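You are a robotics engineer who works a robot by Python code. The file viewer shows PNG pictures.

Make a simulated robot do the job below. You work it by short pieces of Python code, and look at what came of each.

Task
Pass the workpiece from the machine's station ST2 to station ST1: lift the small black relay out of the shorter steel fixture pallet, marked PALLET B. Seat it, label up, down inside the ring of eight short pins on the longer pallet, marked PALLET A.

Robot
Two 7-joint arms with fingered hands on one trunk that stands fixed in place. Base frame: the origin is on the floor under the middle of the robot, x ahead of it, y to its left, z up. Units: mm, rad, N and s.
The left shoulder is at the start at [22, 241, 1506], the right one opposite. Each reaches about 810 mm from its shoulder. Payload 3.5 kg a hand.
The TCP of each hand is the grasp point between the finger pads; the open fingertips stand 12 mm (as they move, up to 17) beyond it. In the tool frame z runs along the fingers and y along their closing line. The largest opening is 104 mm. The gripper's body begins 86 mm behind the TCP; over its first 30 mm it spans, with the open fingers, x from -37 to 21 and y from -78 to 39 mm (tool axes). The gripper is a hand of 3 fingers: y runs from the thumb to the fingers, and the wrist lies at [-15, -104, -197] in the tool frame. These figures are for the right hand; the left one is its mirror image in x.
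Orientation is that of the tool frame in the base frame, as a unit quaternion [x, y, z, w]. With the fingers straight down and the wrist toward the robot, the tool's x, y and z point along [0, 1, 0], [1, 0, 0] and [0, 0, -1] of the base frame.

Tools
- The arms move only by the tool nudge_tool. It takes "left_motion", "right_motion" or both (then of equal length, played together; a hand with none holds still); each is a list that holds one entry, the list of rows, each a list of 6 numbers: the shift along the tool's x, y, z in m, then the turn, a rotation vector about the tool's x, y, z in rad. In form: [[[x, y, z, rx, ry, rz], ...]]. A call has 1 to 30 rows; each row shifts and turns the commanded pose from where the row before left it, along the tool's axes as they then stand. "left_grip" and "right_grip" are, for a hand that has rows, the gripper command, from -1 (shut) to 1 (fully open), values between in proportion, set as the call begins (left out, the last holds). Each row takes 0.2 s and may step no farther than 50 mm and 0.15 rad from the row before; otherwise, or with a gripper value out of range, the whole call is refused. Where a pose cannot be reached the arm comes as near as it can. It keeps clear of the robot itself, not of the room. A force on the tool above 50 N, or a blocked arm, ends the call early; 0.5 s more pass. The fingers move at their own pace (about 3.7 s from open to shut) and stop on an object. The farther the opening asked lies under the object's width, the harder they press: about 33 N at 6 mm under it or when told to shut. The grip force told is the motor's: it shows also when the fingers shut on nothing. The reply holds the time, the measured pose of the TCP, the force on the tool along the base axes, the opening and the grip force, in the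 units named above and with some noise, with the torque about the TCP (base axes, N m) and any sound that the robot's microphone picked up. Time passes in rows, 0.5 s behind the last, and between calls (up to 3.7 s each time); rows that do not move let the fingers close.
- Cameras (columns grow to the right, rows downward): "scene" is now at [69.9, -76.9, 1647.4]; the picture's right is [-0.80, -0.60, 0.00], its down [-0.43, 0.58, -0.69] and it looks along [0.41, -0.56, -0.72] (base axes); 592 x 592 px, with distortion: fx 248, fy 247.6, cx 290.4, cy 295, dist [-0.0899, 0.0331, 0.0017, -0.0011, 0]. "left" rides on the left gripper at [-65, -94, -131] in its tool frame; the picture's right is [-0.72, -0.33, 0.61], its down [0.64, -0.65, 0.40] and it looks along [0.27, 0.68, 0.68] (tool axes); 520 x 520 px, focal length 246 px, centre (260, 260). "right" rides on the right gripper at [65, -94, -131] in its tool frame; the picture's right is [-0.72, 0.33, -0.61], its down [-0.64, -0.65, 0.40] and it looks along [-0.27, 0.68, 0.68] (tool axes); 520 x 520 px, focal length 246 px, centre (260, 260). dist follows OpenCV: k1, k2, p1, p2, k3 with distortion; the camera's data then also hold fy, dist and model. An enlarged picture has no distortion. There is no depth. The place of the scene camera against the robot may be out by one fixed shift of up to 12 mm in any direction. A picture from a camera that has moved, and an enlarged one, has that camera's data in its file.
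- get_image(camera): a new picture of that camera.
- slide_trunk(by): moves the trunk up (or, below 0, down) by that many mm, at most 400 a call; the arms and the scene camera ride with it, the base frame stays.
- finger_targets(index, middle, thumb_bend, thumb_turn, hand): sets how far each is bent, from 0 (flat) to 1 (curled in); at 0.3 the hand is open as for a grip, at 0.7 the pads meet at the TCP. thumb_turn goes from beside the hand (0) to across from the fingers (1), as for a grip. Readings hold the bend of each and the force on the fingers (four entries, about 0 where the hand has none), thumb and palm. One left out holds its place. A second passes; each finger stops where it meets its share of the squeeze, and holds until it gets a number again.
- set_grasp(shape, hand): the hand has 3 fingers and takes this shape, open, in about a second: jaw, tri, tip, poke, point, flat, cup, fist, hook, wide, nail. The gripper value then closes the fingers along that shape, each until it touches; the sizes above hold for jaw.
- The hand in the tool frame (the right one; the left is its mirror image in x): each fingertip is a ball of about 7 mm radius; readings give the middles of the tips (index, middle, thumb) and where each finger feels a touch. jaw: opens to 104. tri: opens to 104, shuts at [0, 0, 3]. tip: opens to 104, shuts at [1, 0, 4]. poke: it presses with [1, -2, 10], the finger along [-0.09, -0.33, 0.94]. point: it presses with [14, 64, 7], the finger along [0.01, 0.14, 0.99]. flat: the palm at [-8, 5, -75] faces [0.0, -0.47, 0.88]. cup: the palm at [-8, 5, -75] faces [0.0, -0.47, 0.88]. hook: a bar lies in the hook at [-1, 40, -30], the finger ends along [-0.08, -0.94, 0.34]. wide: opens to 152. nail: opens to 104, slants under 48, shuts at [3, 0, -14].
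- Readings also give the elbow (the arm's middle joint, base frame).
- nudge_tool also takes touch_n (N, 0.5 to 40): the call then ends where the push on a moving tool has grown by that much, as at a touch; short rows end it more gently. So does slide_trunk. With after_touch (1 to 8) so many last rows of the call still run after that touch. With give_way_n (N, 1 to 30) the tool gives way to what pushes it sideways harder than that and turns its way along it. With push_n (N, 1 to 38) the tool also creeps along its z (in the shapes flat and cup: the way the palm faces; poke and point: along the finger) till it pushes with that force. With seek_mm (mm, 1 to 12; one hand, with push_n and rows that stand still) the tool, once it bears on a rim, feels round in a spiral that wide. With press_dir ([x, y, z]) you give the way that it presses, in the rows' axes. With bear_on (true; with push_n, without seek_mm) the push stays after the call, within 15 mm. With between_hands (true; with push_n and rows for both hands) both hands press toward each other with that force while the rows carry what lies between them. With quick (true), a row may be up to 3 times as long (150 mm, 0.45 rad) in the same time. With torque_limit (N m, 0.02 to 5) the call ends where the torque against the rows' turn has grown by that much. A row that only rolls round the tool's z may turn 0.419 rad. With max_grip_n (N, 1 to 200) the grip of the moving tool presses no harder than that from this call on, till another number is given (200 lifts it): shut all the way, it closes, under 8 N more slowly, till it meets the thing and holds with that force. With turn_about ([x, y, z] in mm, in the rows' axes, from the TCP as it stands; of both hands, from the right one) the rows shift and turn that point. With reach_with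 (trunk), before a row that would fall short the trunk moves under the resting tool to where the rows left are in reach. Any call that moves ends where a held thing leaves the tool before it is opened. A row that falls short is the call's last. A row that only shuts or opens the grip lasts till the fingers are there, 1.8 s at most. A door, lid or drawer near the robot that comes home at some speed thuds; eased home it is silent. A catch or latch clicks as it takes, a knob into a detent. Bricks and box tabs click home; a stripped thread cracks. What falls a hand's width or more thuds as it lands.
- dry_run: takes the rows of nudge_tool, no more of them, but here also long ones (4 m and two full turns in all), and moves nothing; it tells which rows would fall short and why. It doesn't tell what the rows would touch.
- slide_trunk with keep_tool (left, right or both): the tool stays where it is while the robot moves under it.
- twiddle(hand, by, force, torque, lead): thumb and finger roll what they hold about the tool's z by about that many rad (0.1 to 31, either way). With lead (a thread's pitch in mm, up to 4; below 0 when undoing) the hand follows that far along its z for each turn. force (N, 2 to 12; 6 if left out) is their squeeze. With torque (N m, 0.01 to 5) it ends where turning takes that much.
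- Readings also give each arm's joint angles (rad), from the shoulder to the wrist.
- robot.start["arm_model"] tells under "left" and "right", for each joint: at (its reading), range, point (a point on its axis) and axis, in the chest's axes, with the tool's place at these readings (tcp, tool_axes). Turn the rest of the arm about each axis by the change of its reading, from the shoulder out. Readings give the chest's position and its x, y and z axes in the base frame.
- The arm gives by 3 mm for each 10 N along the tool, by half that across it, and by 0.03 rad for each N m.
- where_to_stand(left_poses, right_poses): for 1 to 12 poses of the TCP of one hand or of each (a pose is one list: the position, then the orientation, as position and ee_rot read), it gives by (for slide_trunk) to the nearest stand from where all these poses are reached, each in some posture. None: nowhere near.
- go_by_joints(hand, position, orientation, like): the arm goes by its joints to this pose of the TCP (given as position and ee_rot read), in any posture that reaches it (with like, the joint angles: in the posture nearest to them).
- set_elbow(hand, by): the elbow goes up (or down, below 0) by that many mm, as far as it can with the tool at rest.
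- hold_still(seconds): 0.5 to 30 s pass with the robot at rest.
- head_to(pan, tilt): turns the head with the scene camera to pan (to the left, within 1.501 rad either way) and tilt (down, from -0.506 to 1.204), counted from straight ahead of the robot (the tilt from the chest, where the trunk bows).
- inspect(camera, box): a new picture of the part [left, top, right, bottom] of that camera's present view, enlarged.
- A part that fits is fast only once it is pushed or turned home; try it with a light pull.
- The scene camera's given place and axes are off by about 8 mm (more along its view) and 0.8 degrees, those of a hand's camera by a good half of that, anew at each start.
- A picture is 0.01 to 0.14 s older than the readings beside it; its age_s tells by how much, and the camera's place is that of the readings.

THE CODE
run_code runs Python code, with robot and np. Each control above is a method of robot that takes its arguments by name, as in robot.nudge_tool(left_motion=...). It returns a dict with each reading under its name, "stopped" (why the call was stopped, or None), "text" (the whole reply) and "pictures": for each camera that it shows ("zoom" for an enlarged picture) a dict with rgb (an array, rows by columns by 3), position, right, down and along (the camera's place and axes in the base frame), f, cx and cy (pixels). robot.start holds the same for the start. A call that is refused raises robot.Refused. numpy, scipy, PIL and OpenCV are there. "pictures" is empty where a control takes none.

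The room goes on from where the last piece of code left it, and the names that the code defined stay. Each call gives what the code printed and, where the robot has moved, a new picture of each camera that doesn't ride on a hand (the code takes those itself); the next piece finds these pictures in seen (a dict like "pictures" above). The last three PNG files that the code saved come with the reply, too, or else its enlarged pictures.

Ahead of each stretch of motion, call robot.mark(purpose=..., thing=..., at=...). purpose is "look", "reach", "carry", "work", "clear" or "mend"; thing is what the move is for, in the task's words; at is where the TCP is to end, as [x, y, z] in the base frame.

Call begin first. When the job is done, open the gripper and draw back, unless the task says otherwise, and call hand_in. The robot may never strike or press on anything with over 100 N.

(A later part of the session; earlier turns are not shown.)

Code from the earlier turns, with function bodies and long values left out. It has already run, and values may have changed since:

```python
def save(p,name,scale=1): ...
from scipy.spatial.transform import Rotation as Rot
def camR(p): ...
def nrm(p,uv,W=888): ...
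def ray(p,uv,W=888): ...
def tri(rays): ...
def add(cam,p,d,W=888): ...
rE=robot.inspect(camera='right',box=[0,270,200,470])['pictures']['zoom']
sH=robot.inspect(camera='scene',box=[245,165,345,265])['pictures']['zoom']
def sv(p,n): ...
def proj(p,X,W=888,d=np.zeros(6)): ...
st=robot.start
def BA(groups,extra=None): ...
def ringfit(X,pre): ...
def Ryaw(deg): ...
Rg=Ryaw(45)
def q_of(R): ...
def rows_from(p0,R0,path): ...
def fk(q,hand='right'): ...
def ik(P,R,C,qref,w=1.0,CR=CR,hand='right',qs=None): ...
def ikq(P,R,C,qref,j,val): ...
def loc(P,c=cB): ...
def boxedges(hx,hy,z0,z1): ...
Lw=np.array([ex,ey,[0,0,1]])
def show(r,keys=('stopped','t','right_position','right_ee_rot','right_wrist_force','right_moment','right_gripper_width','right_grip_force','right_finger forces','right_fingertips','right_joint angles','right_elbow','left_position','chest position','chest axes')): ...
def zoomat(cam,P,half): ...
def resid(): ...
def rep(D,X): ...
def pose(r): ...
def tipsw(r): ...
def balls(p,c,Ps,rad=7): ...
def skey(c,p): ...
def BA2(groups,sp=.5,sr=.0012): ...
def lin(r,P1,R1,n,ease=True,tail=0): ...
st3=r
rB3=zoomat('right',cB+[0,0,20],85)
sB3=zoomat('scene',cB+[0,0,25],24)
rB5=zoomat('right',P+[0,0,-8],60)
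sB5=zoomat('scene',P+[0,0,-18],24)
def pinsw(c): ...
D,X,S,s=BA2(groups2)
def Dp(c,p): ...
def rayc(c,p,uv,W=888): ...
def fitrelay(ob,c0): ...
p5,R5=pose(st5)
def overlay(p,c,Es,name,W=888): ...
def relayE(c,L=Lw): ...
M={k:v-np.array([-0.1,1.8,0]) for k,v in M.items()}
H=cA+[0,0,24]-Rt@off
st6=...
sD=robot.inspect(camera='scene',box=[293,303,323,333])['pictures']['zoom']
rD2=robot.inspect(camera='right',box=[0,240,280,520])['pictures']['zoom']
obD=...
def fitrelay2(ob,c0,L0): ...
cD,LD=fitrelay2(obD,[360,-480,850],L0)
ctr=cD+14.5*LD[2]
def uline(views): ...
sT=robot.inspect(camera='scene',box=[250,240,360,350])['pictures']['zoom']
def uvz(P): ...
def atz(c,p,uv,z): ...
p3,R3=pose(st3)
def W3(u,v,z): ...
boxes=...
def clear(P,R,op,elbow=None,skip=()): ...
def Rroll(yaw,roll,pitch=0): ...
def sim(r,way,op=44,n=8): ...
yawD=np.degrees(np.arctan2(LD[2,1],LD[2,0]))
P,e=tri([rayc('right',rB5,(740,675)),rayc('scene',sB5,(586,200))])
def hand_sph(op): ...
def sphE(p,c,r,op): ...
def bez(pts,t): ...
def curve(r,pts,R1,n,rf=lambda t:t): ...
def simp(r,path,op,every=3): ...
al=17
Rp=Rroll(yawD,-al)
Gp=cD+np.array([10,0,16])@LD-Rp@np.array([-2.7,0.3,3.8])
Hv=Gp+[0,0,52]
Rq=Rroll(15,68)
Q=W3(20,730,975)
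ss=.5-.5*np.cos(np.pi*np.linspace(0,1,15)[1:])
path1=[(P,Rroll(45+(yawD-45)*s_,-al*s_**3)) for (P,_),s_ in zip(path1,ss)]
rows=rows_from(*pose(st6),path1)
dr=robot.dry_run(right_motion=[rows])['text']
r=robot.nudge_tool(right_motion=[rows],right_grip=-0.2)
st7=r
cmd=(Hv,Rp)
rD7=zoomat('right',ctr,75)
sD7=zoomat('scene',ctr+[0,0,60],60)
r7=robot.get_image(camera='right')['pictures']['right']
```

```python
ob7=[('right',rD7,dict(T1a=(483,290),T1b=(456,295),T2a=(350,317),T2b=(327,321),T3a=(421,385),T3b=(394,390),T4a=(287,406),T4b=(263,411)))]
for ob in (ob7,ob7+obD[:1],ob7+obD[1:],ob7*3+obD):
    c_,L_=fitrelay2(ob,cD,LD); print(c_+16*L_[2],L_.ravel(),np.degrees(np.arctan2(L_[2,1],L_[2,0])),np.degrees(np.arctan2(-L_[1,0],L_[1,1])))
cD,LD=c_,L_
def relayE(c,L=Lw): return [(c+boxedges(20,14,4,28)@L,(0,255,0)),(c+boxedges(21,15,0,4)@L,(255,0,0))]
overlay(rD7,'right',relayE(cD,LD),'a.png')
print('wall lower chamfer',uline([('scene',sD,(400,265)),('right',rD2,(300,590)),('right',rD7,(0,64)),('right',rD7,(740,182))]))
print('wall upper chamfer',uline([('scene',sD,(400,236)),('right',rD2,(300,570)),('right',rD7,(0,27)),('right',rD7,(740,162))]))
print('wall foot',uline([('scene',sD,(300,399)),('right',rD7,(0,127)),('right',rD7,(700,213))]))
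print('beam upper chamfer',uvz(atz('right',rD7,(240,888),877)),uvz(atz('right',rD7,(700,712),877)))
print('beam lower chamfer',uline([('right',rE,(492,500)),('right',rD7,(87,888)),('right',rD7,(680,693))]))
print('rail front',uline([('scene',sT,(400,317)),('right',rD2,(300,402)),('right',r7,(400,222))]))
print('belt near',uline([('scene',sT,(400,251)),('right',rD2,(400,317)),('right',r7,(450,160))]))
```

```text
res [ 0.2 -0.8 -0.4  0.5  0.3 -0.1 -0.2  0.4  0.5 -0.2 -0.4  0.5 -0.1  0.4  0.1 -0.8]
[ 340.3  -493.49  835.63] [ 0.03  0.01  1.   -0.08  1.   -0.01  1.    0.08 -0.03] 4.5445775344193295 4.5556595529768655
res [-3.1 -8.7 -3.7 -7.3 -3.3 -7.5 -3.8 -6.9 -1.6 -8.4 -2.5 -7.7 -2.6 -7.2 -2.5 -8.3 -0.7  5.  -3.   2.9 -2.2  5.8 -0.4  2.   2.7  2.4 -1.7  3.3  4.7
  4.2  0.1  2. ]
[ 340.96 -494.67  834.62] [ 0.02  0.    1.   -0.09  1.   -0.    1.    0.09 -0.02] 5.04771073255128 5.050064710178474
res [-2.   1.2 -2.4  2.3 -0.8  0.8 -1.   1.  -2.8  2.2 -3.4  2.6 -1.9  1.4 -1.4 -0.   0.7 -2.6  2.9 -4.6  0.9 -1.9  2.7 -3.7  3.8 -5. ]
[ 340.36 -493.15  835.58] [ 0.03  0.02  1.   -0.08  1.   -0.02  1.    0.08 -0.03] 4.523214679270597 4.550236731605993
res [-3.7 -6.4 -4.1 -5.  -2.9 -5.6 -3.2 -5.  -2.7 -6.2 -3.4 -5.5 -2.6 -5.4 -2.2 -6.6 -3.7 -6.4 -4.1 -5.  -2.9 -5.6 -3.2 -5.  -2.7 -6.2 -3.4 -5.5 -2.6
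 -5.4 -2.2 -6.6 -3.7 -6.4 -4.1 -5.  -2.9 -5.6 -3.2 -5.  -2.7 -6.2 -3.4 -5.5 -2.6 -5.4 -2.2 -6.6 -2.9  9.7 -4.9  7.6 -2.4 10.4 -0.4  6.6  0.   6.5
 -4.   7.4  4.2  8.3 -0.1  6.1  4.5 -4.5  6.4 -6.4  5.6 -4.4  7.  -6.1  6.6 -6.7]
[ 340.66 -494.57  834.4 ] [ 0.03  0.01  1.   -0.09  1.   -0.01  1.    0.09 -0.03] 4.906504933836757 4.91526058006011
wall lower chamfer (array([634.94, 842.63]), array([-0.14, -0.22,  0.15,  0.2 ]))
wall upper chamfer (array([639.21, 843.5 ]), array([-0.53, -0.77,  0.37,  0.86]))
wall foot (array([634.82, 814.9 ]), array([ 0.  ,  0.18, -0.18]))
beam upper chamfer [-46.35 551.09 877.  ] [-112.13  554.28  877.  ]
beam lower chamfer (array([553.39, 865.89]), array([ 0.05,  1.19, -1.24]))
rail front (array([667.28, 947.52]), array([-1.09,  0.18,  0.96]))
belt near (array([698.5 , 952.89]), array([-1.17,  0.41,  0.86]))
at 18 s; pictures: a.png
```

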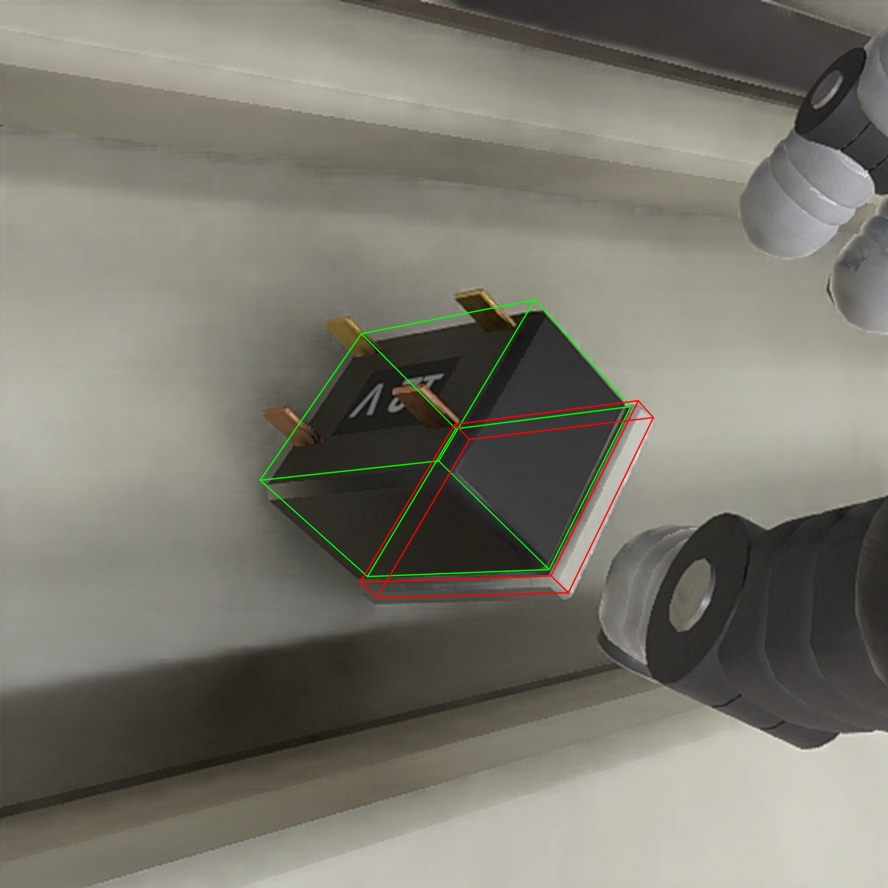

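```python
cD,LD=fitrelay2(ob7,cD,LD)
boxes['beam']=(-600,600,435,555,700,877);boxes['wall']=(-600,600,635,655,700,844)
Rp2=Rroll(4.6,-al); Gp=cD+np.array([9.5,0,15.5])@LD-Rp2@np.array([-2.6,-0.3,3.8]); print(Gp,clear(Gp,Rp2,39.6)[:5])
path=curve(cmd,[Gp],Rp2,7); simp(st7,path,39.6)
robot.mark(purpose='mend',thing='small black relay, fallen into the tray',at=[float(a) for a in Gp])
r=robot.nudge_tool(right_motion=[rows_from(*cmd,path)],touch_n=5); show(r); print(r.get('right_touch')); st8=r; cmd=(Gp,Rp2) if not r['stopped'] else pose(r)
rD8=zoomat('right',ctr,75); overlay(rD8,'right',[],'a.png')
sD8=zoomat('scene',ctr+[0,0,60],60); overlay(sD8,'scene',[],'b.png')
print((tipsw(r)-cD)@LD.T)
print({k:proj(rD8,cD+v@LD,888,D['right']) for k,v in M.items()})
```

```text
res [ 0.2 -0.8 -0.4  0.5  0.3 -0.1 -0.2  0.4  0.5 -0.2 -0.4  0.5 -0.1  0.4  0.1 -0.8]
[ 343.67 -493.46  848.02] [(2, 'beam', 'tip'), (4, 'wall', 'idip'), (14, 'conv', 'ik'), (22, 'floor', 'it'), (31, 'under', 'ipip')]
0 [-106.  593.  896.] [ 0.18  0.44  0.07  1.7  -0.28 -1.95  1.13] 0.0 [-190.  336. 1040.]
3 [-106.  592.  868.] [ 0.17  0.42  0.06  1.62 -0.29 -1.87  1.18] 0.0 [-187.  329. 1036.]
6 [-106.  592.  848.] [ 0.17  0.41  0.05  1.56 -0.3  -1.82  1.21] 0.0 [-185.  326. 1034.]
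[(2, 'beam', 'tip', 4), (4, 'wall', 'idip', 6), (14, 'conv', 'ik', 3), (22, 'floor', 'it', 6), (24, 'estop', 'fa2', 6), (31, 'under', 'ipip', 2), (41, 'estopbox', 'flange', 6)] (24, 'estop', 'fa2', 6)
stopped None
t 20.2
right_position [344.3, -495.0, 849.0]
right_ee_rot [0.988, 0.039, -0.146, 0.005]
right_wrist_force [-0.6, -0.5, 0.3]
right_moment [0.0, -0.01, 0.02]
right_gripper_width 39.6
right_grip_force 0.1
right_finger forces [0.1, 0.1, 0.0, 0.0, 0.0, 0.1]
right_fingertips [[5.9, 26.3, 4.5], [-10.6, 27.8, 3.8], [-0.4, -29.3, 2.8]]
right_joint angles [0.171, 0.403, 0.058, 1.56, -0.305, -1.81, 1.199]
right_elbow [102.2, -359.2, 1035.4]
left_position [472.5, -28.8, 1129.2]
chest position [22.2, 0.2, 1307.3]
chest axes [[0.9982, 0.0, -0.0608], [0.0, 1.0, 0.0], [0.0608, 0.0, 0.9982]]
None
[[  7.35 -28.16  23.99]
 [ 12.34 -29.7    8.25]
 [ 11.11  27.41  18.39]]
{'T1a': array([509.66, 260.65]), 'T1b': array([472.03, 269.1 ]), 'T2a': array([330.35, 297.74]), 'T2b': array([299.06, 303.77]), 'T3a': array([457.57, 370.72]), 'T3b': array([418.75, 378.24]), 'T4a': array([272.46, 399.86]), 'T4b': array([240.28, 404.89]), 'NL': array([682.4 , 426.26])}
at 20 s; pictures: scene, a.png, b.png
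```

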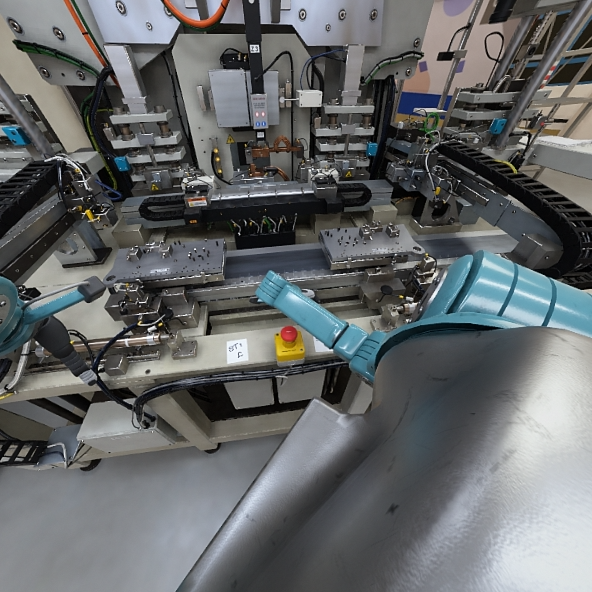

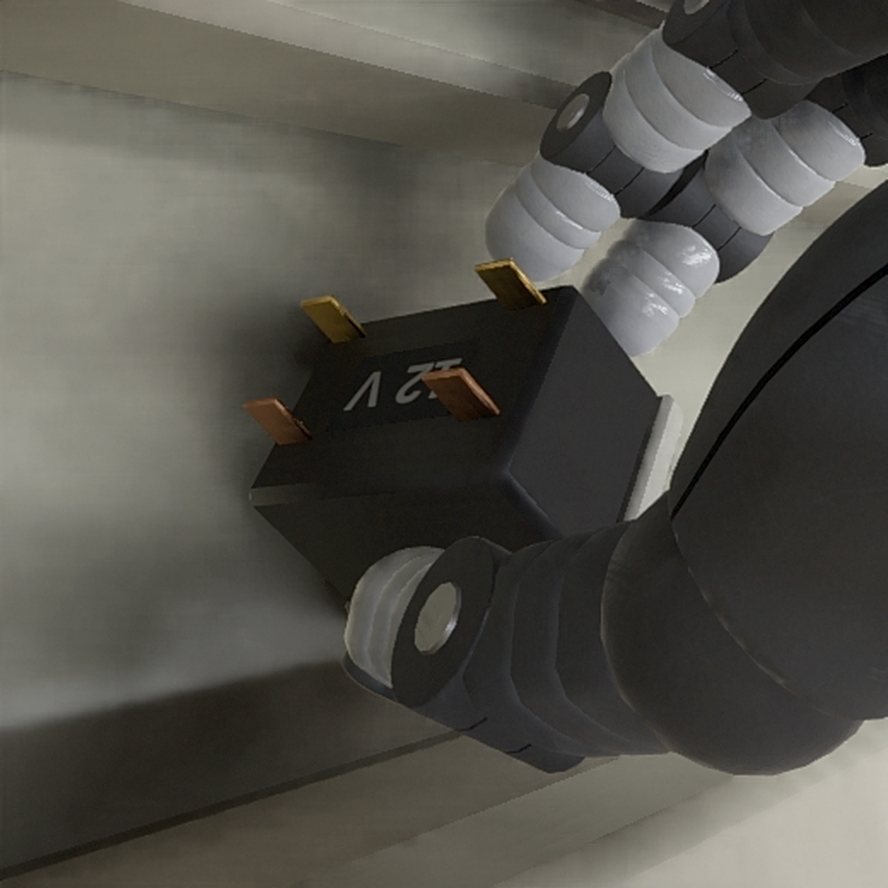

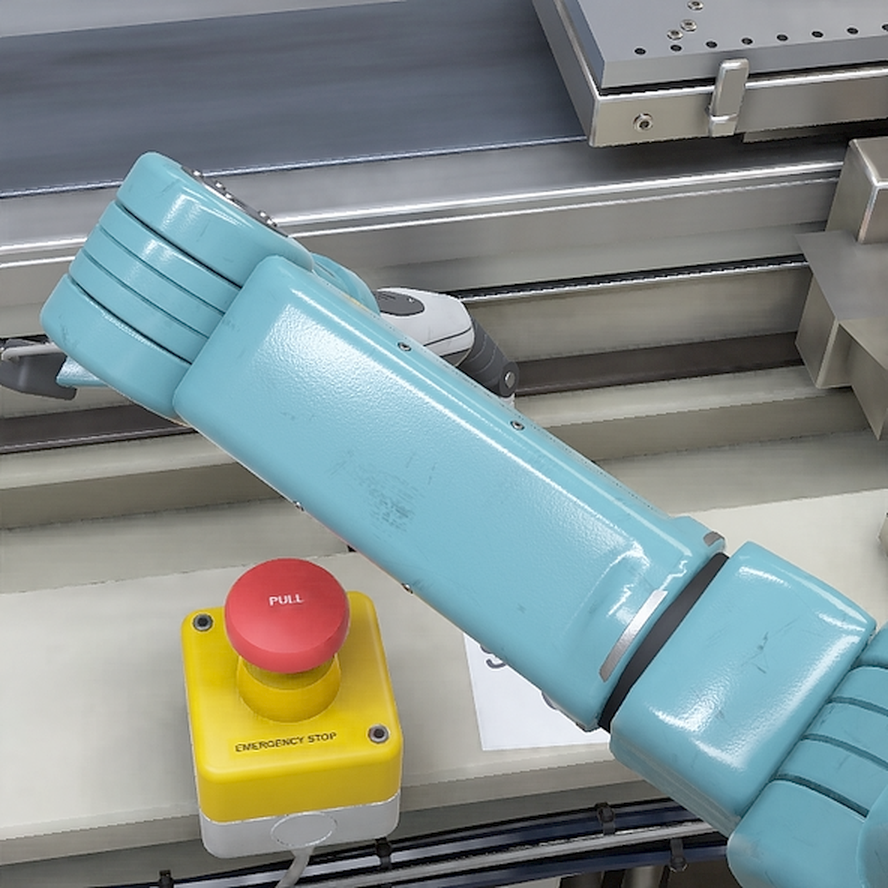

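```python
G3=cmd[0]+np.array([-0.8,0.5,-1.5])
robot.mark(purpose='mend',thing='small black relay, fallen into the tray',at=[float(a) for a in G3])
r=robot.nudge_tool(right_motion=[rows_from(*cmd,[(G3,cmd[1])])+[[0.]*6]*4],right_grip=-1,max_grip_n=26); show(r); print(r.get('right_touch')); st9=r; cmd=(G3,cmd[1]) if not r['stopped'] else pose(r)
rD9=robot.inspect(camera='right',box=[175,245,315,385])['pictures']['zoom']; overlay(rD9,'right',[],'a.png')
print((tipsw(r)-cD)@LD.T)
print({k:proj(rD9,cD+v@LD,888,D['right']) for k,v in M.items()})
```

```text
stopped None
t 21.6
right_position [344.7, -494.6, 845.9]
right_ee_rot [0.988, 0.039, -0.147, 0.005]
right_wrist_force [0.7, 0.2, -0.2]
right_moment [0.0, 0.0, 0.01]
right_gripper_width 22.8
right_grip_force 26.2
right_finger forces [16.0, 8.2, 0.1, 0.0, 24.3, 0.0]
right_fingertips [[5.7, 18.3, 4.4], [-11.0, 20.2, 4.2], [0.0, -18.7, 3.5]]
right_joint angles [0.169, 0.4, 0.058, 1.559, -0.307, -1.808, 1.201]
right_elbow [99.2, -357.7, 1033.6]
left_position [472.5, -28.8, 1129.2]
chest position [22.2, 0.2, 1307.3]
chest axes [[0.9982, 0.0, -0.0608], [0.0, 1.0, 0.0], [0.0608, 0.0, 0.9982]]
[[6.3, 14.6, 3.7], [-11.9, 14.8, 3.6], [-0.3, -15.4, 2.6]]
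[[  4.47 -19.78  24.33]
 [  9.06 -21.71   8.28]
 [  7.16  17.21  19.1 ]]
{'T1a': array([534.98, 230.11]), 'T1b': array([494.71, 239.22]), 'T2a': array([343.05, 270.14]), 'T2b': array([309.55, 276.66]), 'T3a': array([480.12, 346.19]), 'T3b': array([438.58, 354.34]), 'T4a': array([281.98, 377.93]), 'T4b': array([247.51, 383.41]), 'NL': array([717.51, 407.92])}
at 22 s; pictures: scene, a.png
```

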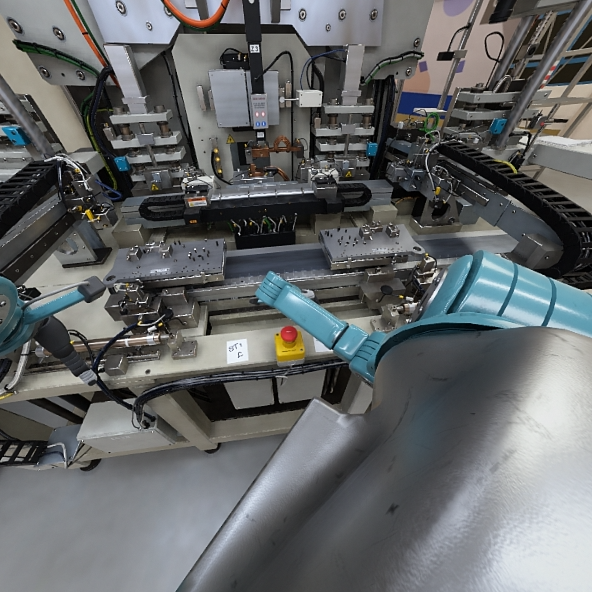

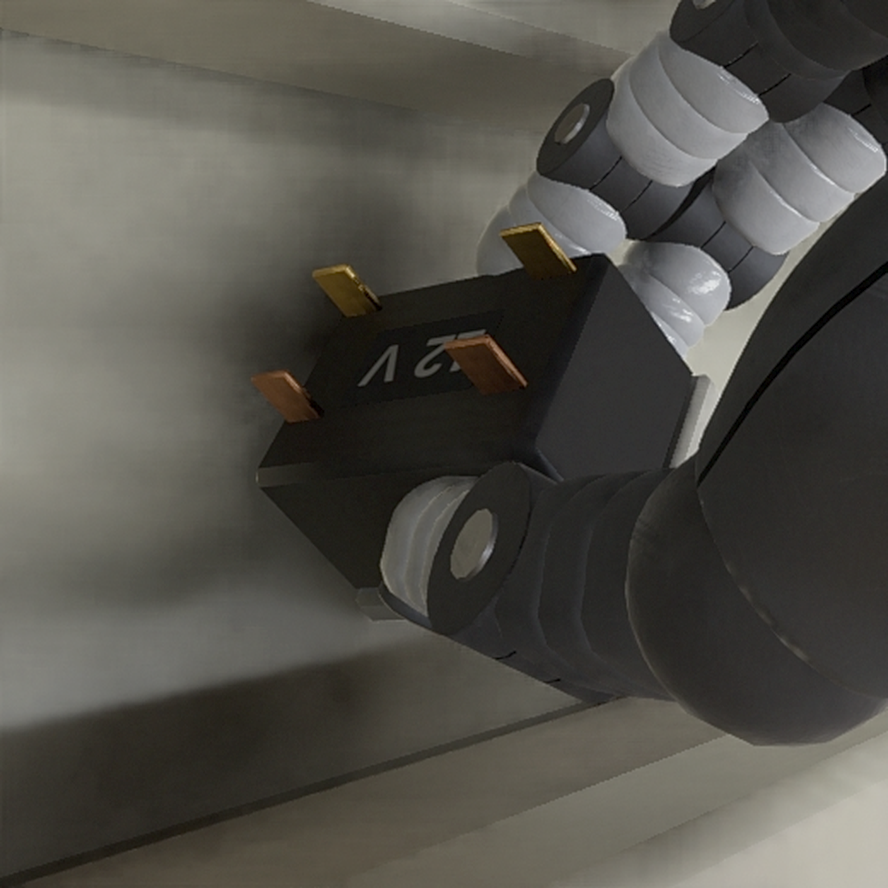

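```python
U1=cmd[0]+[0,0,60]; RU=Rroll(4.6,-13)
path=curve(cmd,[U1],RU,7,rf=lambda t:t*t); simp(st9,path,26)
robot.mark(purpose='mend',thing='small black relay, out of the tray',at=[float(a) for a in U1])
r=robot.nudge_tool(right_motion=[rows_from(*cmd,path)]); show(r); print(r.get('right_touch')); st10=r; cmd=(U1,RU) if not r['stopped'] else pose(r)
rD10=robot.inspect(camera='right',box=[175,245,315,385])['pictures']['zoom']; overlay(rD10,'right',[],'a.png')
```

```text
0 [-106.  591.  849.] [ 0.16  0.4   0.06  1.57 -0.31 -1.82  1.2 ] 0.0 [-184.  324. 1033.]
3 [-106.  591.  883.] [ 0.15  0.42  0.09  1.69 -0.29 -1.9   1.16] 0.0 [-191.  327. 1036.]
6 [-106.  591.  907.] [ 0.14  0.44  0.12  1.79 -0.28 -1.95  1.14] 0.0 [-197.  327. 1037.]
[(6, 'beam', 'tip', 0), (11, 'wall', 'idip', 0), (15, 'conv', 'ik', 0), (23, 'floor', 'it', 0), (25, 'estop', 'fa2', 0), (36, 'under', 'ipip', 0), (42, 'estopbox', 'flange', 0)] (25, 'estop', 'fa2', 0)
stopped None
t 23.4
right_position [344.2, -493.8, 906.6]
right_ee_rot [0.993, 0.039, -0.111, 0.005]
right_wrist_force [-0.1, -0.1, -0.7]
right_moment [0.0, 0.0, -0.01]
right_gripper_width 22.8
right_grip_force 25.8
right_finger forces [15.9, 8.3, 0.0, 0.1, 24.2, 0.1]
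right_fingertips [[5.7, 18.3, 4.4], [-11.0, 20.2, 4.2], [0.0, -18.7, 3.5]]
right_joint angles [0.143, 0.447, 0.11, 1.787, -0.267, -1.948, 1.154]
right_elbow [95.8, -374.1, 1038.7]
left_position [472.4, -28.9, 1129.3]
chest position [22.1, 0.1, 1307.1]
chest axes [[0.9981, 0.0, -0.0608], [0.0, 1.0, 0.0001], [0.0608, -0.0001, 0.9981]]
[[7.2, 14.9, 3.9], [-10.9, 15.5, 4.7], [0.8, -14.9, 3.2]]
at 23 s; pictures: scene, a.png
```

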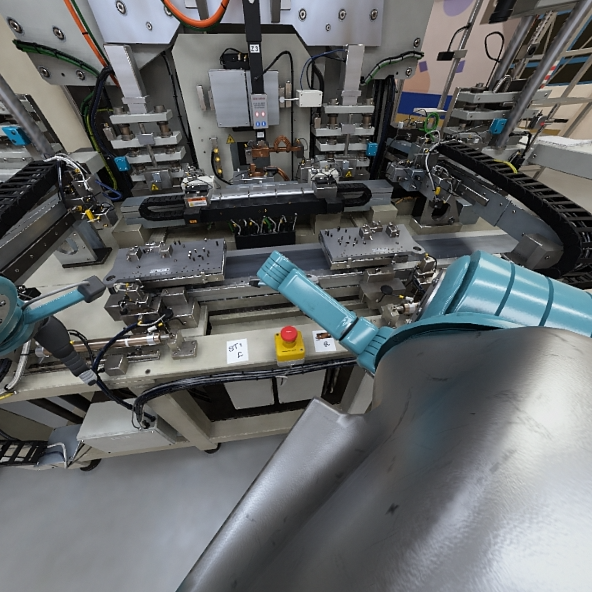

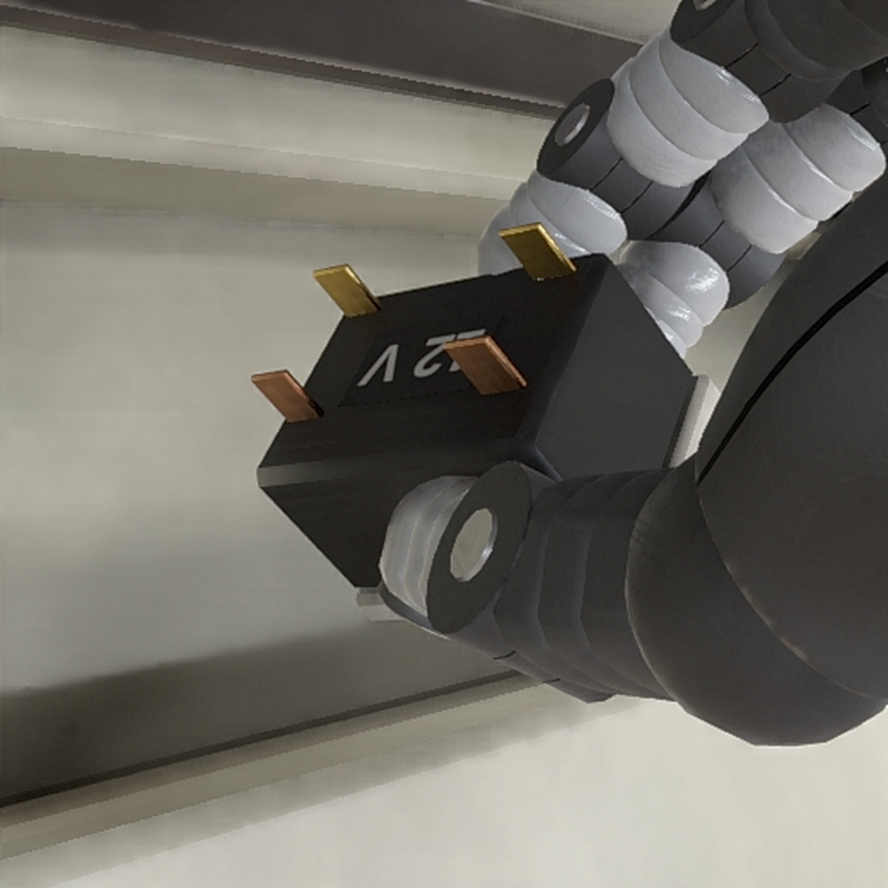

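```python
ob10=[('right',rD10,dict(T1a=(539,223),T1b=(500,231),T2a=(347,264),T2b=(314,271),T3a=(486,335),T3b=(444,343),T4a=(286,370),T4b=(252,376)))]
c10,L10=fitrelay2(ob10,cD+[0,0,60],LD); p10,R10=pose(st10); off=R10.T@(c10-p10); Lt=L10@R10
np.set_printoptions(precision=3); print(off,Lt,sep='\n'); np.set_printoptions(precision=2)
print((tipsw(st10)-c10)@L10.T)
yawQ=20; resid_deg=5
a=np.radians(yawQ); fwd=np.array([np.cos(a),np.sin(a),0]); left=np.array([-np.sin(a),np.cos(a),0])
LQ=np.array([-fwd,left,[0,0,1.]]); print(np.linalg.det(LQ))
Rq=LQ.T@Lt@Rot.from_euler('y',-resid_deg,degrees=True).as_matrix(); print(Rq)
corn=np.array([[sx*21,sy*15,z] for sx in(1,-1) for sy in (1,-1) for z in (0,28)])
def relaypts(P,R): return P+(off+corn@Lt)@R.T
Q=W3(15,735,0); Q[2]=953.5-relaypts(Q,Rq)[:,2].min(); print(Q,clear(Q,Rq,26)[:4],clear(Q,Rq,47)[:4],clear(Q,Rq,47,skip=('mt',))[:2],clear(Q,Rq,47,skip=('mt','mdip'))[:2],clear(Q,Rq,47,skip=('mt','mdip','mpip'))[:2])
Qh=Q+[0,0,14]
path=curve(cmd,[W3(-106,585,1050),W3(-60,640,1050),W3(15,735,1050),Qh],Rq,22,rf=lambda t:min(1,t*1.0))
simp(st10,path+[(Q,Rq)],26)
for P,R in path[::2]:
    U=np.array([uvz(x) for x in relaypts(P,R)]); print('relay vmax %.0f zmin %.0f'%(U[:,1].max(),U[:,2].min()),end='; ')
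rows=rows_from(*cmd,path); print(np.linalg.norm(np.array(rows)[:,3:],axis=1).max(),np.linalg.norm(np.array(rows)[:,:3],axis=1).max())
print(robot.dry_run(right_motion=[rows_from(*cmd,path+[(Q,Rq),(Q+[0,0,6],Rroll(20,0)),(W3(40,725,1085),Rroll(35,0)),(H,Rg),(H-[0,0,26],Rg)])])['text'])
```

```text
res [ 0.7 -1.  -0.6  0.6  0.2  0.3 -0.5  0.3 -0.3 -0.1  0.   0.7  0.6 -0.4 -0.2 -0.4]
[-18.175   0.706  15.257]
[[-0.262  0.    -0.965]
 [ 0.018 -1.    -0.005]
 [ 0.965  0.019 -0.261]]
[[  4.24 -17.09  26.22]
 [  8.81 -19.3   10.19]
 [  6.58  19.8   20.24]]
-1.0
[[ 0.32  0.34  0.88]
 [ 0.13 -0.94  0.31]
 [ 0.94  0.02 -0.34]]
[ 530.33 -509.12  977.63] [(4, 'conv', 'mt'), (58, 'palB', 'flange'), (58, 'under', 'mt'), (61, 'estop', 'wrist')] [(5, 'conv', 'mt'), (58, 'palB', 'flange'), (59, 'under', 'mt'), (61, 'estop', 'wrist')] [(6, 'conv', 'mdip'), (58, 'palB', 'flange')] [(12, 'conv', 'mpip'), (58, 'palB', 'flange')] [(13, 'conv', 'tt'), (58, 'palB', 'flange')]
0 [-106.  591.  908.] [ 0.14  0.45  0.11  1.8  -0.26 -1.95  1.15] 0.0 [-200.  328. 1038.]
3 [-106.  591.  930.] [ 0.08  0.45  0.19  1.93 -0.22 -1.94  1.15] 0.0 [-211.  319. 1037.]
6 [-100.  595.  975.] [ 0.02  0.43  0.34  2.13 -0.11 -1.88  1.14] 0.0 [-223.  306. 1035.]
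9 [ -77.  621. 1023.] [ 0.04  0.39  0.49  2.21  0.04 -1.74  1.14] 0.0 [-215.  303. 1031.]
12 [ -39.  668. 1039.] [ 0.08  0.32  0.55  2.11  0.16 -1.4   1.15] 0.0 [-195.  298. 1025.]
15 [  -4.  711. 1029.] [ 0.11  0.26  0.57  1.9   0.28 -0.98  1.12] 0.0 [-177.  292. 1020.]
18 [  13.  733. 1005.] [ 0.11  0.26  0.55  1.68  0.46 -0.62  1.04] 0.0 [-178.  291. 1019.]
21 [ 15. 735. 992.] [ 0.08  0.28  0.51  1.6   0.58 -0.47  1.  ] 0.0 [-188.  290. 1021.]
22 [ 15. 735. 978.] [ 0.07  0.29  0.49  1.55  0.6  -0.42  0.98] 0.0 [-191.  290. 1021.]
[(4, 'conv', 'mt', 22), (27, 'beam', 'tt', 0), (42, 'palB', 'mpip', 6), (50, 'bracket', 'tip', 0), (50, 'under', 'idip', 0), (56, 'wall', 'it', 0), (57, 'estop', 'fa1', 22)] (57, 'estop', 'fa1', 22)
relay vmax 608 zmin 876; relay vmax 609 zmin 887; relay vmax 611 zmin 908; relay vmax 618 zmin 938; relay vmax 634 zmin 970; relay vmax 663 zmin 994; relay vmax 696 zmin 1003; relay vmax 727 zmin 1002; relay vmax 750 zmin 993; relay vmax 761 zmin 979; relay vmax 763 zmin 969; 0.10450951092925172 0.021386985100664658
every row is in reach
right fingertips at the last pose, as now bent (base frame): [[665.0, -385.0, 1045.0], [654.0, -397.0, 1045.0], [634.0, -362.0, 1046.0]]
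at 23 s; pictures: scene
```

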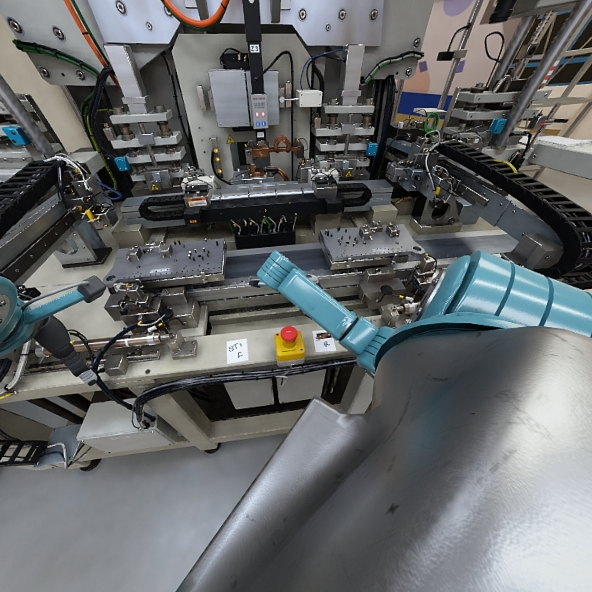

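```python
robot.mark(purpose='mend',thing='small black relay, stood label up on the belt for a new grip',at=[float(a) for a in Q])
r=robot.nudge_tool(right_motion=[rows]); show(r); print(r.get('right_touch')); st11=r; cmd=(Qh,Rq) if not r['stopped'] else pose(r)
rD11=robot.inspect(camera='right',box=[175,245,315,385])['pictures']['zoom']; overlay(rD11,'right',[],'a.png')
P,R=pose(r)
sD11=zoomat('scene',P,24); overlay(sD11,'scene',relayE(P+R@off,Lt@R.T),'b.png')
r11=robot.get_image(camera='right')['pictures']['right']; overlay(r11,'right',[],'c.png')
```

```text
stopped None
t 28.1
right_position [531.2, -509.5, 991.9]
right_ee_rot [0.807, 0.146, 0.565, -0.09]
right_wrist_force [0.6, -0.7, -1.2]
right_moment [-0.02, 0.04, -0.02]
right_gripper_width 22.6
right_grip_force 26.2
right_finger forces [15.7, 8.3, 0.0, 0.1, 24.0, 0.0]
right_fingertips [[5.7, 18.3, 4.4], [-11.0, 20.2, 4.2], [0.0, -18.7, 3.5]]
right_joint angles [0.091, 0.272, 0.518, 1.597, 0.571, -0.482, 0.984]
right_elbow [76.2, -333.8, 1020.4]
left_position [472.5, -28.9, 1129.2]
chest position [22.2, 0.1, 1307.0]
chest axes [[0.9981, 0.0, -0.0609], [0.0, 1.0, 0.0001], [0.0609, -0.0001, 0.9981]]
[[5.7, 15.0, 4.1], [-10.9, 14.4, 3.7], [1.0, -14.9, 3.8]]
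at 28 s; pictures: scene, a.png, b.png, c.png
```

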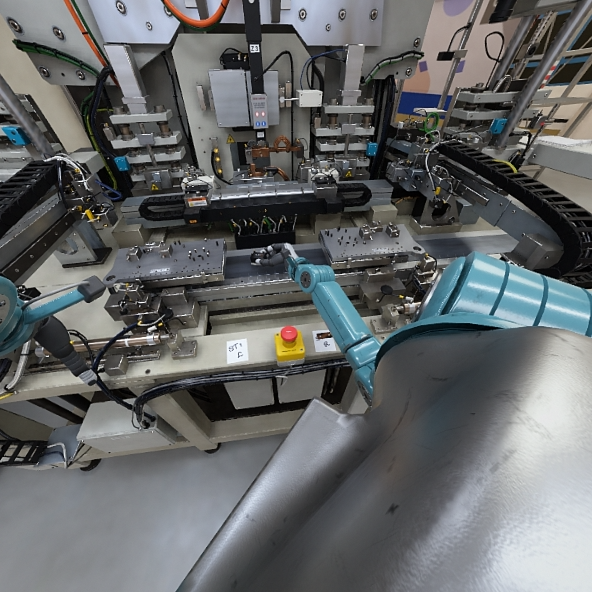

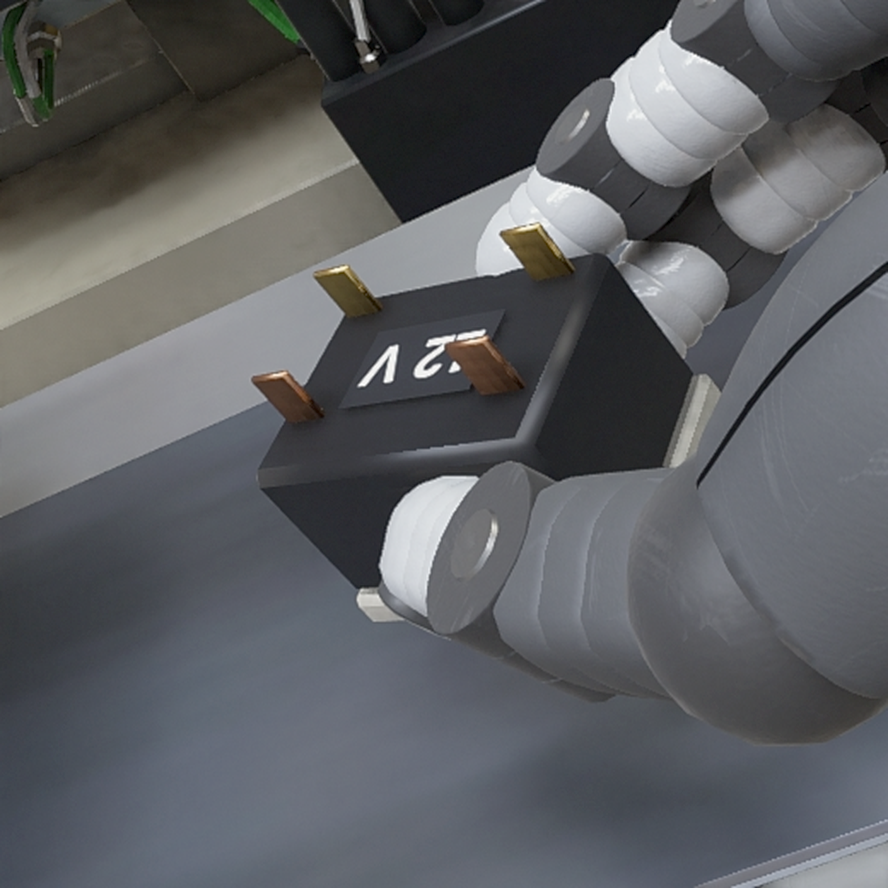

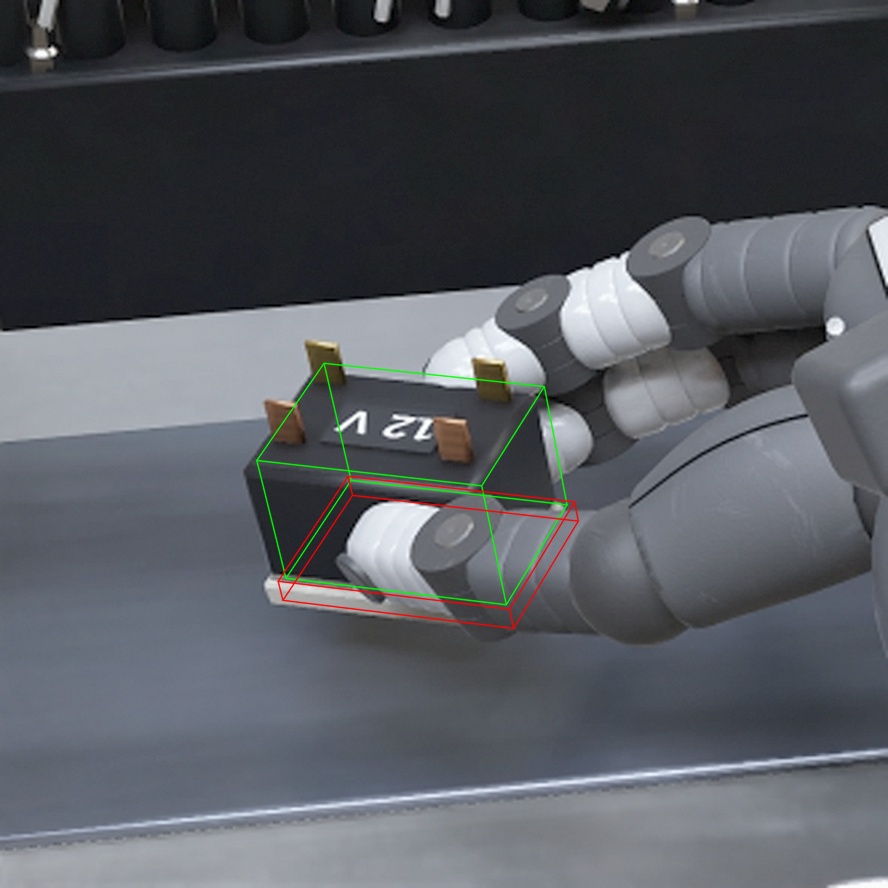

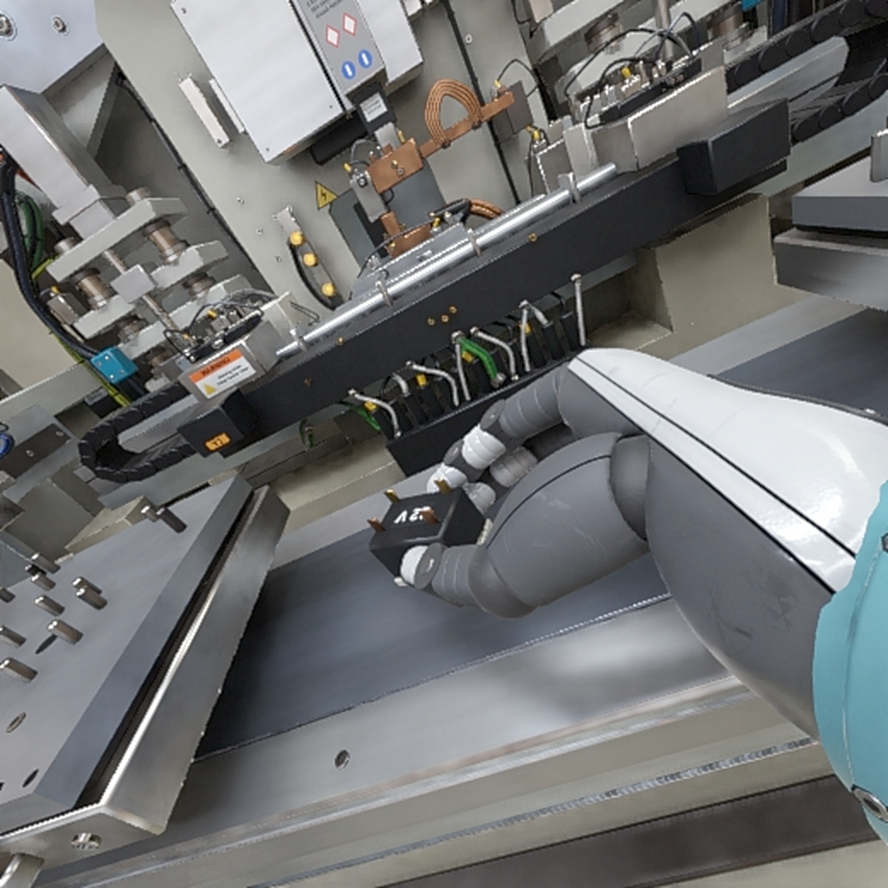

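```python
robot.mark(purpose='mend',thing='small black relay, stood label up on the belt for a new grip',at=[float(a) for a in Q])
zs=np.cumsum([3,4,3,2,2,2,2,2,2])
path=[(cmd[0]-[0,0,z],cmd[1]) for z in zs]
r=robot.nudge_tool(right_motion=[rows_from(*cmd,path)],touch_n=3); show(r); print(r.get('right_touch')); st12=r; cmd=path[-1] if not r['stopped'] else pose(r)
rD12=robot.inspect(camera='right',box=[175,245,315,385])['pictures']['zoom']; overlay(rD12,'right',[],'a.png')
P,R=pose(r)
sD12=zoomat('scene',P,24); overlay(sD12,'scene',[],'b.png')
```

```text
stopped stopped in row 8 (right hand): the force on the tool changed by as much as was asked; the commanded pose now lies on the row's line, as far along as the tool got
t 30.1
right_position [531.2, -511.2, 977.9]
right_ee_rot [0.806, 0.146, 0.567, -0.091]
right_wrist_force [-0.2, -1.1, 1.0]
right_moment [0.03, -0.03, -0.03]
right_gripper_width 22.5
right_grip_force 26.0
right_finger forces [17.9, 8.9, 0.0, 0.0, 26.3, 0.1]
right_fingertips [[5.7, 18.3, 4.4], [-11.0, 20.2, 4.2], [0.0, -18.7, 3.5]]
right_joint angles [0.082, 0.284, 0.497, 1.548, 0.607, -0.424, 0.963]
right_elbow [74.0, -338.0, 1022.4]
left_position [472.2, -28.7, 1129.3]
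chest position [21.9, 0.3, 1307.0]
chest axes [[0.9982, 0.0, -0.0607], [0.0, 1.0, -0.0001], [0.0607, 0.0001, 0.9982]]
[[6.9, 16.3, 4.8], [-11.4, 14.9, 4.3], [-0.3, -14.6, 2.6]]
at 30 s; pictures: scene, a.png, b.png
```

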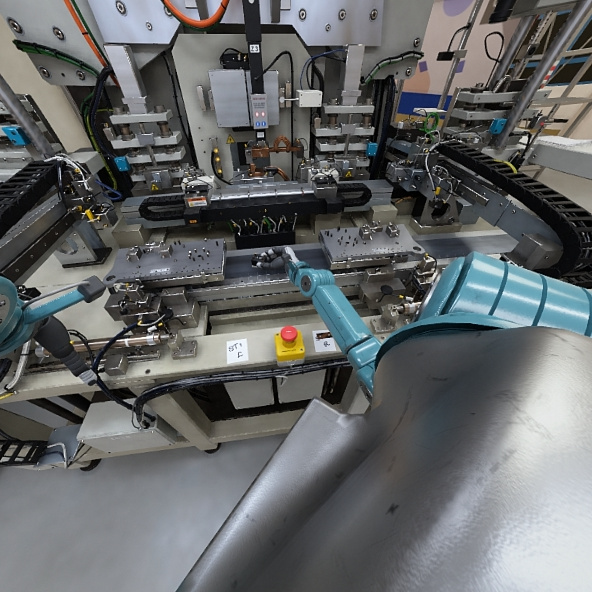

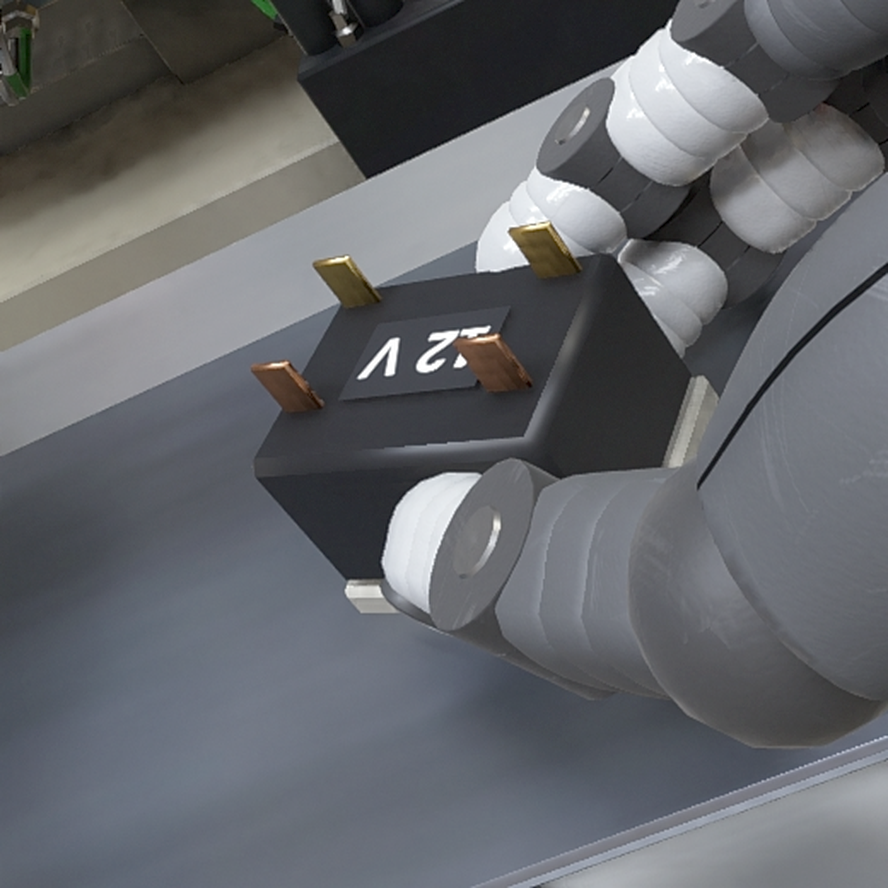

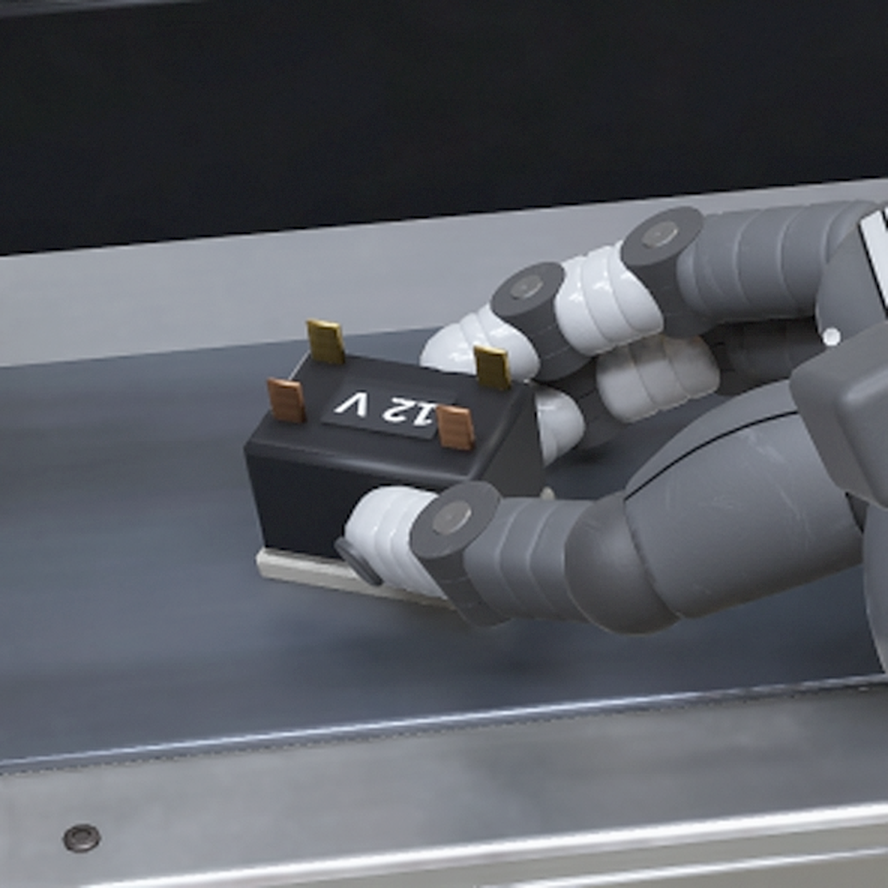

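```python
ob12=[('right',rD12,dict(T1a=(548,222),T1b=(509,228),T2a=(347,256),T2b=(314,262),T3a=(497,335),T3b=(453,341),T4a=(286,360),T4b=(251,366))),('scene',sD12,dict(T2b=(307,320),T2a=(339,324),T1b=(474,346),T1a=(507,350),T4b=(267,379),T4a=(300,382),T3b=(437,405),T3a=(470,409)))]
P,R=pose(st12)
for ob in (ob12[:1],ob12):
    c12,L12=fitrelay2(ob,P+R@off,Lt@R.T); print(c12,L12.ravel())
yw=np.degrees(np.arctan2(-L12[0,1],-L12[0,0])); Rv=Rroll(yw,0); V=c12+Rv@np.array([2,0.5,-25.6]); print(yw,V)
path=curve(cmd,[(P+V)/2+[0,0,7],V],Rv,14); simp(st12,path,48)
rows=[[0.]*6]*3+rows_from(*cmd,path); print(np.linalg.norm(np.array(rows)[:,3:],axis=1).max())
dr=robot.dry_run(right_motion=[rows])['text']; print(dr); assert 'every row is in reach' in dr and abs(c12[2]-954)<4 and L12[2,2]>.99
robot.mark(purpose='mend',thing='small black relay, new grip from above',at=[float(a) for a in V])
r=robot.nudge_tool(right_motion=[rows],right_grip=-0.06); show(r); print(r.get('right_touch')); st13=r; cmd=(V,Rv) if not r['stopped'] else pose(r)
rD13=robot.inspect(camera='right',box=[175,245,315,385])['pictures']['zoom']; overlay(rD13,'right',[],'a.png')
sD13=zoomat('scene',pose(r)[0],24); overlay(sD13,'scene',[],'b.png')
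print({k:proj(rD13,c12+v@L12,888,D['right']) for k,v in M.items()})
```

```text
res [ 1.7 -0.6 -1.5  1.3  1.1 -0.2 -1.3 -0.6 -0.5 -0.8 -0.3  0.3  1.2  1.  -0.4 -0.4]
[ 542.52 -507.43  957.49] [-0.94 -0.34  0.03 -0.34  0.94  0.    0.03  0.01  1.  ]
res [ 5.3  0.2  1.6  2.5  2.7  2.2  0.   2.   0.6  2.   0.3  3.4  0.4  4.9 -1.5  3.7  0.1 -4.6  0.6 -3.4 -0.  -4.8 -0.1 -4.3 -0.4 -4.9 -0.4 -2.9 -1.7
 -4.4 -1.4 -4.4]
[ 539.14 -506.01  959.12] [-0.94 -0.34  0.04 -0.34  0.94  0.01  0.04  0.    1.  ]
19.649090208526058 [ 541.19 -505.81  984.72]
0 [ 14. 737. 978.] [ 0.08  0.28  0.5   1.55  0.59 -0.44  0.97] 0.0 [-187.  291. 1021.]
3 [ 16. 738. 980.] [ 0.16  0.26  0.52  1.64  0.33 -0.74  1.02] 0.0 [-168.  302. 1022.]
6 [ 18. 738. 984.] [ 0.32  0.33  0.4   1.66  0.05 -1.17  1.05] 0.0 [-148.  345. 1040.]
9 [ 22. 740. 986.] [ 0.54  0.39  0.19  1.49 -0.14 -1.49  0.99] 0.0 [-117.  393. 1074.]
12 [ 25. 740. 985.] [ 0.69  0.4   0.07  1.31 -0.24 -1.6   0.94] 0.0 [ -93.  415. 1098.]
13 [ 25. 740. 985.] [ 0.7   0.4   0.06  1.29 -0.25 -1.61  0.93] 0.0 [ -91.  416. 1100.]
[(5, 'conv', 'mt', 0), (56, 'palA', 'tb', 13), (57, 'estop', 'fa1', 0), (57, 'palB', 'flange', 0), (58, 'palApins', 'cam', 13), (59, 'under', 'mt', 0), (76, 'estopbox', 'wrist', 0)] (57, 'estop', 'fa1', 0)
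0.13606813523874103
every row is in reach
right fingertips at the last pose, as now bent (base frame): [[554.0, -520.0, 980.0], [538.0, -527.0, 981.0], [535.0, -486.0, 981.0]]
Traceback (most recent call last):
  File "code43", line 9, in <module>
    dr=robot.dry_run(right_motion=[rows])['text']; print(dr); assert 'every row is in reach' in dr and abs(c12[2]-954)<4 and L12[2,2]>.99
                                                                     ^^^^^^^^^^^^^^^^^^^^^^^^^^^^^^^^^^^^^^^^^^^^^^^^^^^^^^^^^^^^^^^^^^^^
AssertionError
at 30 s; pictures: scene
```

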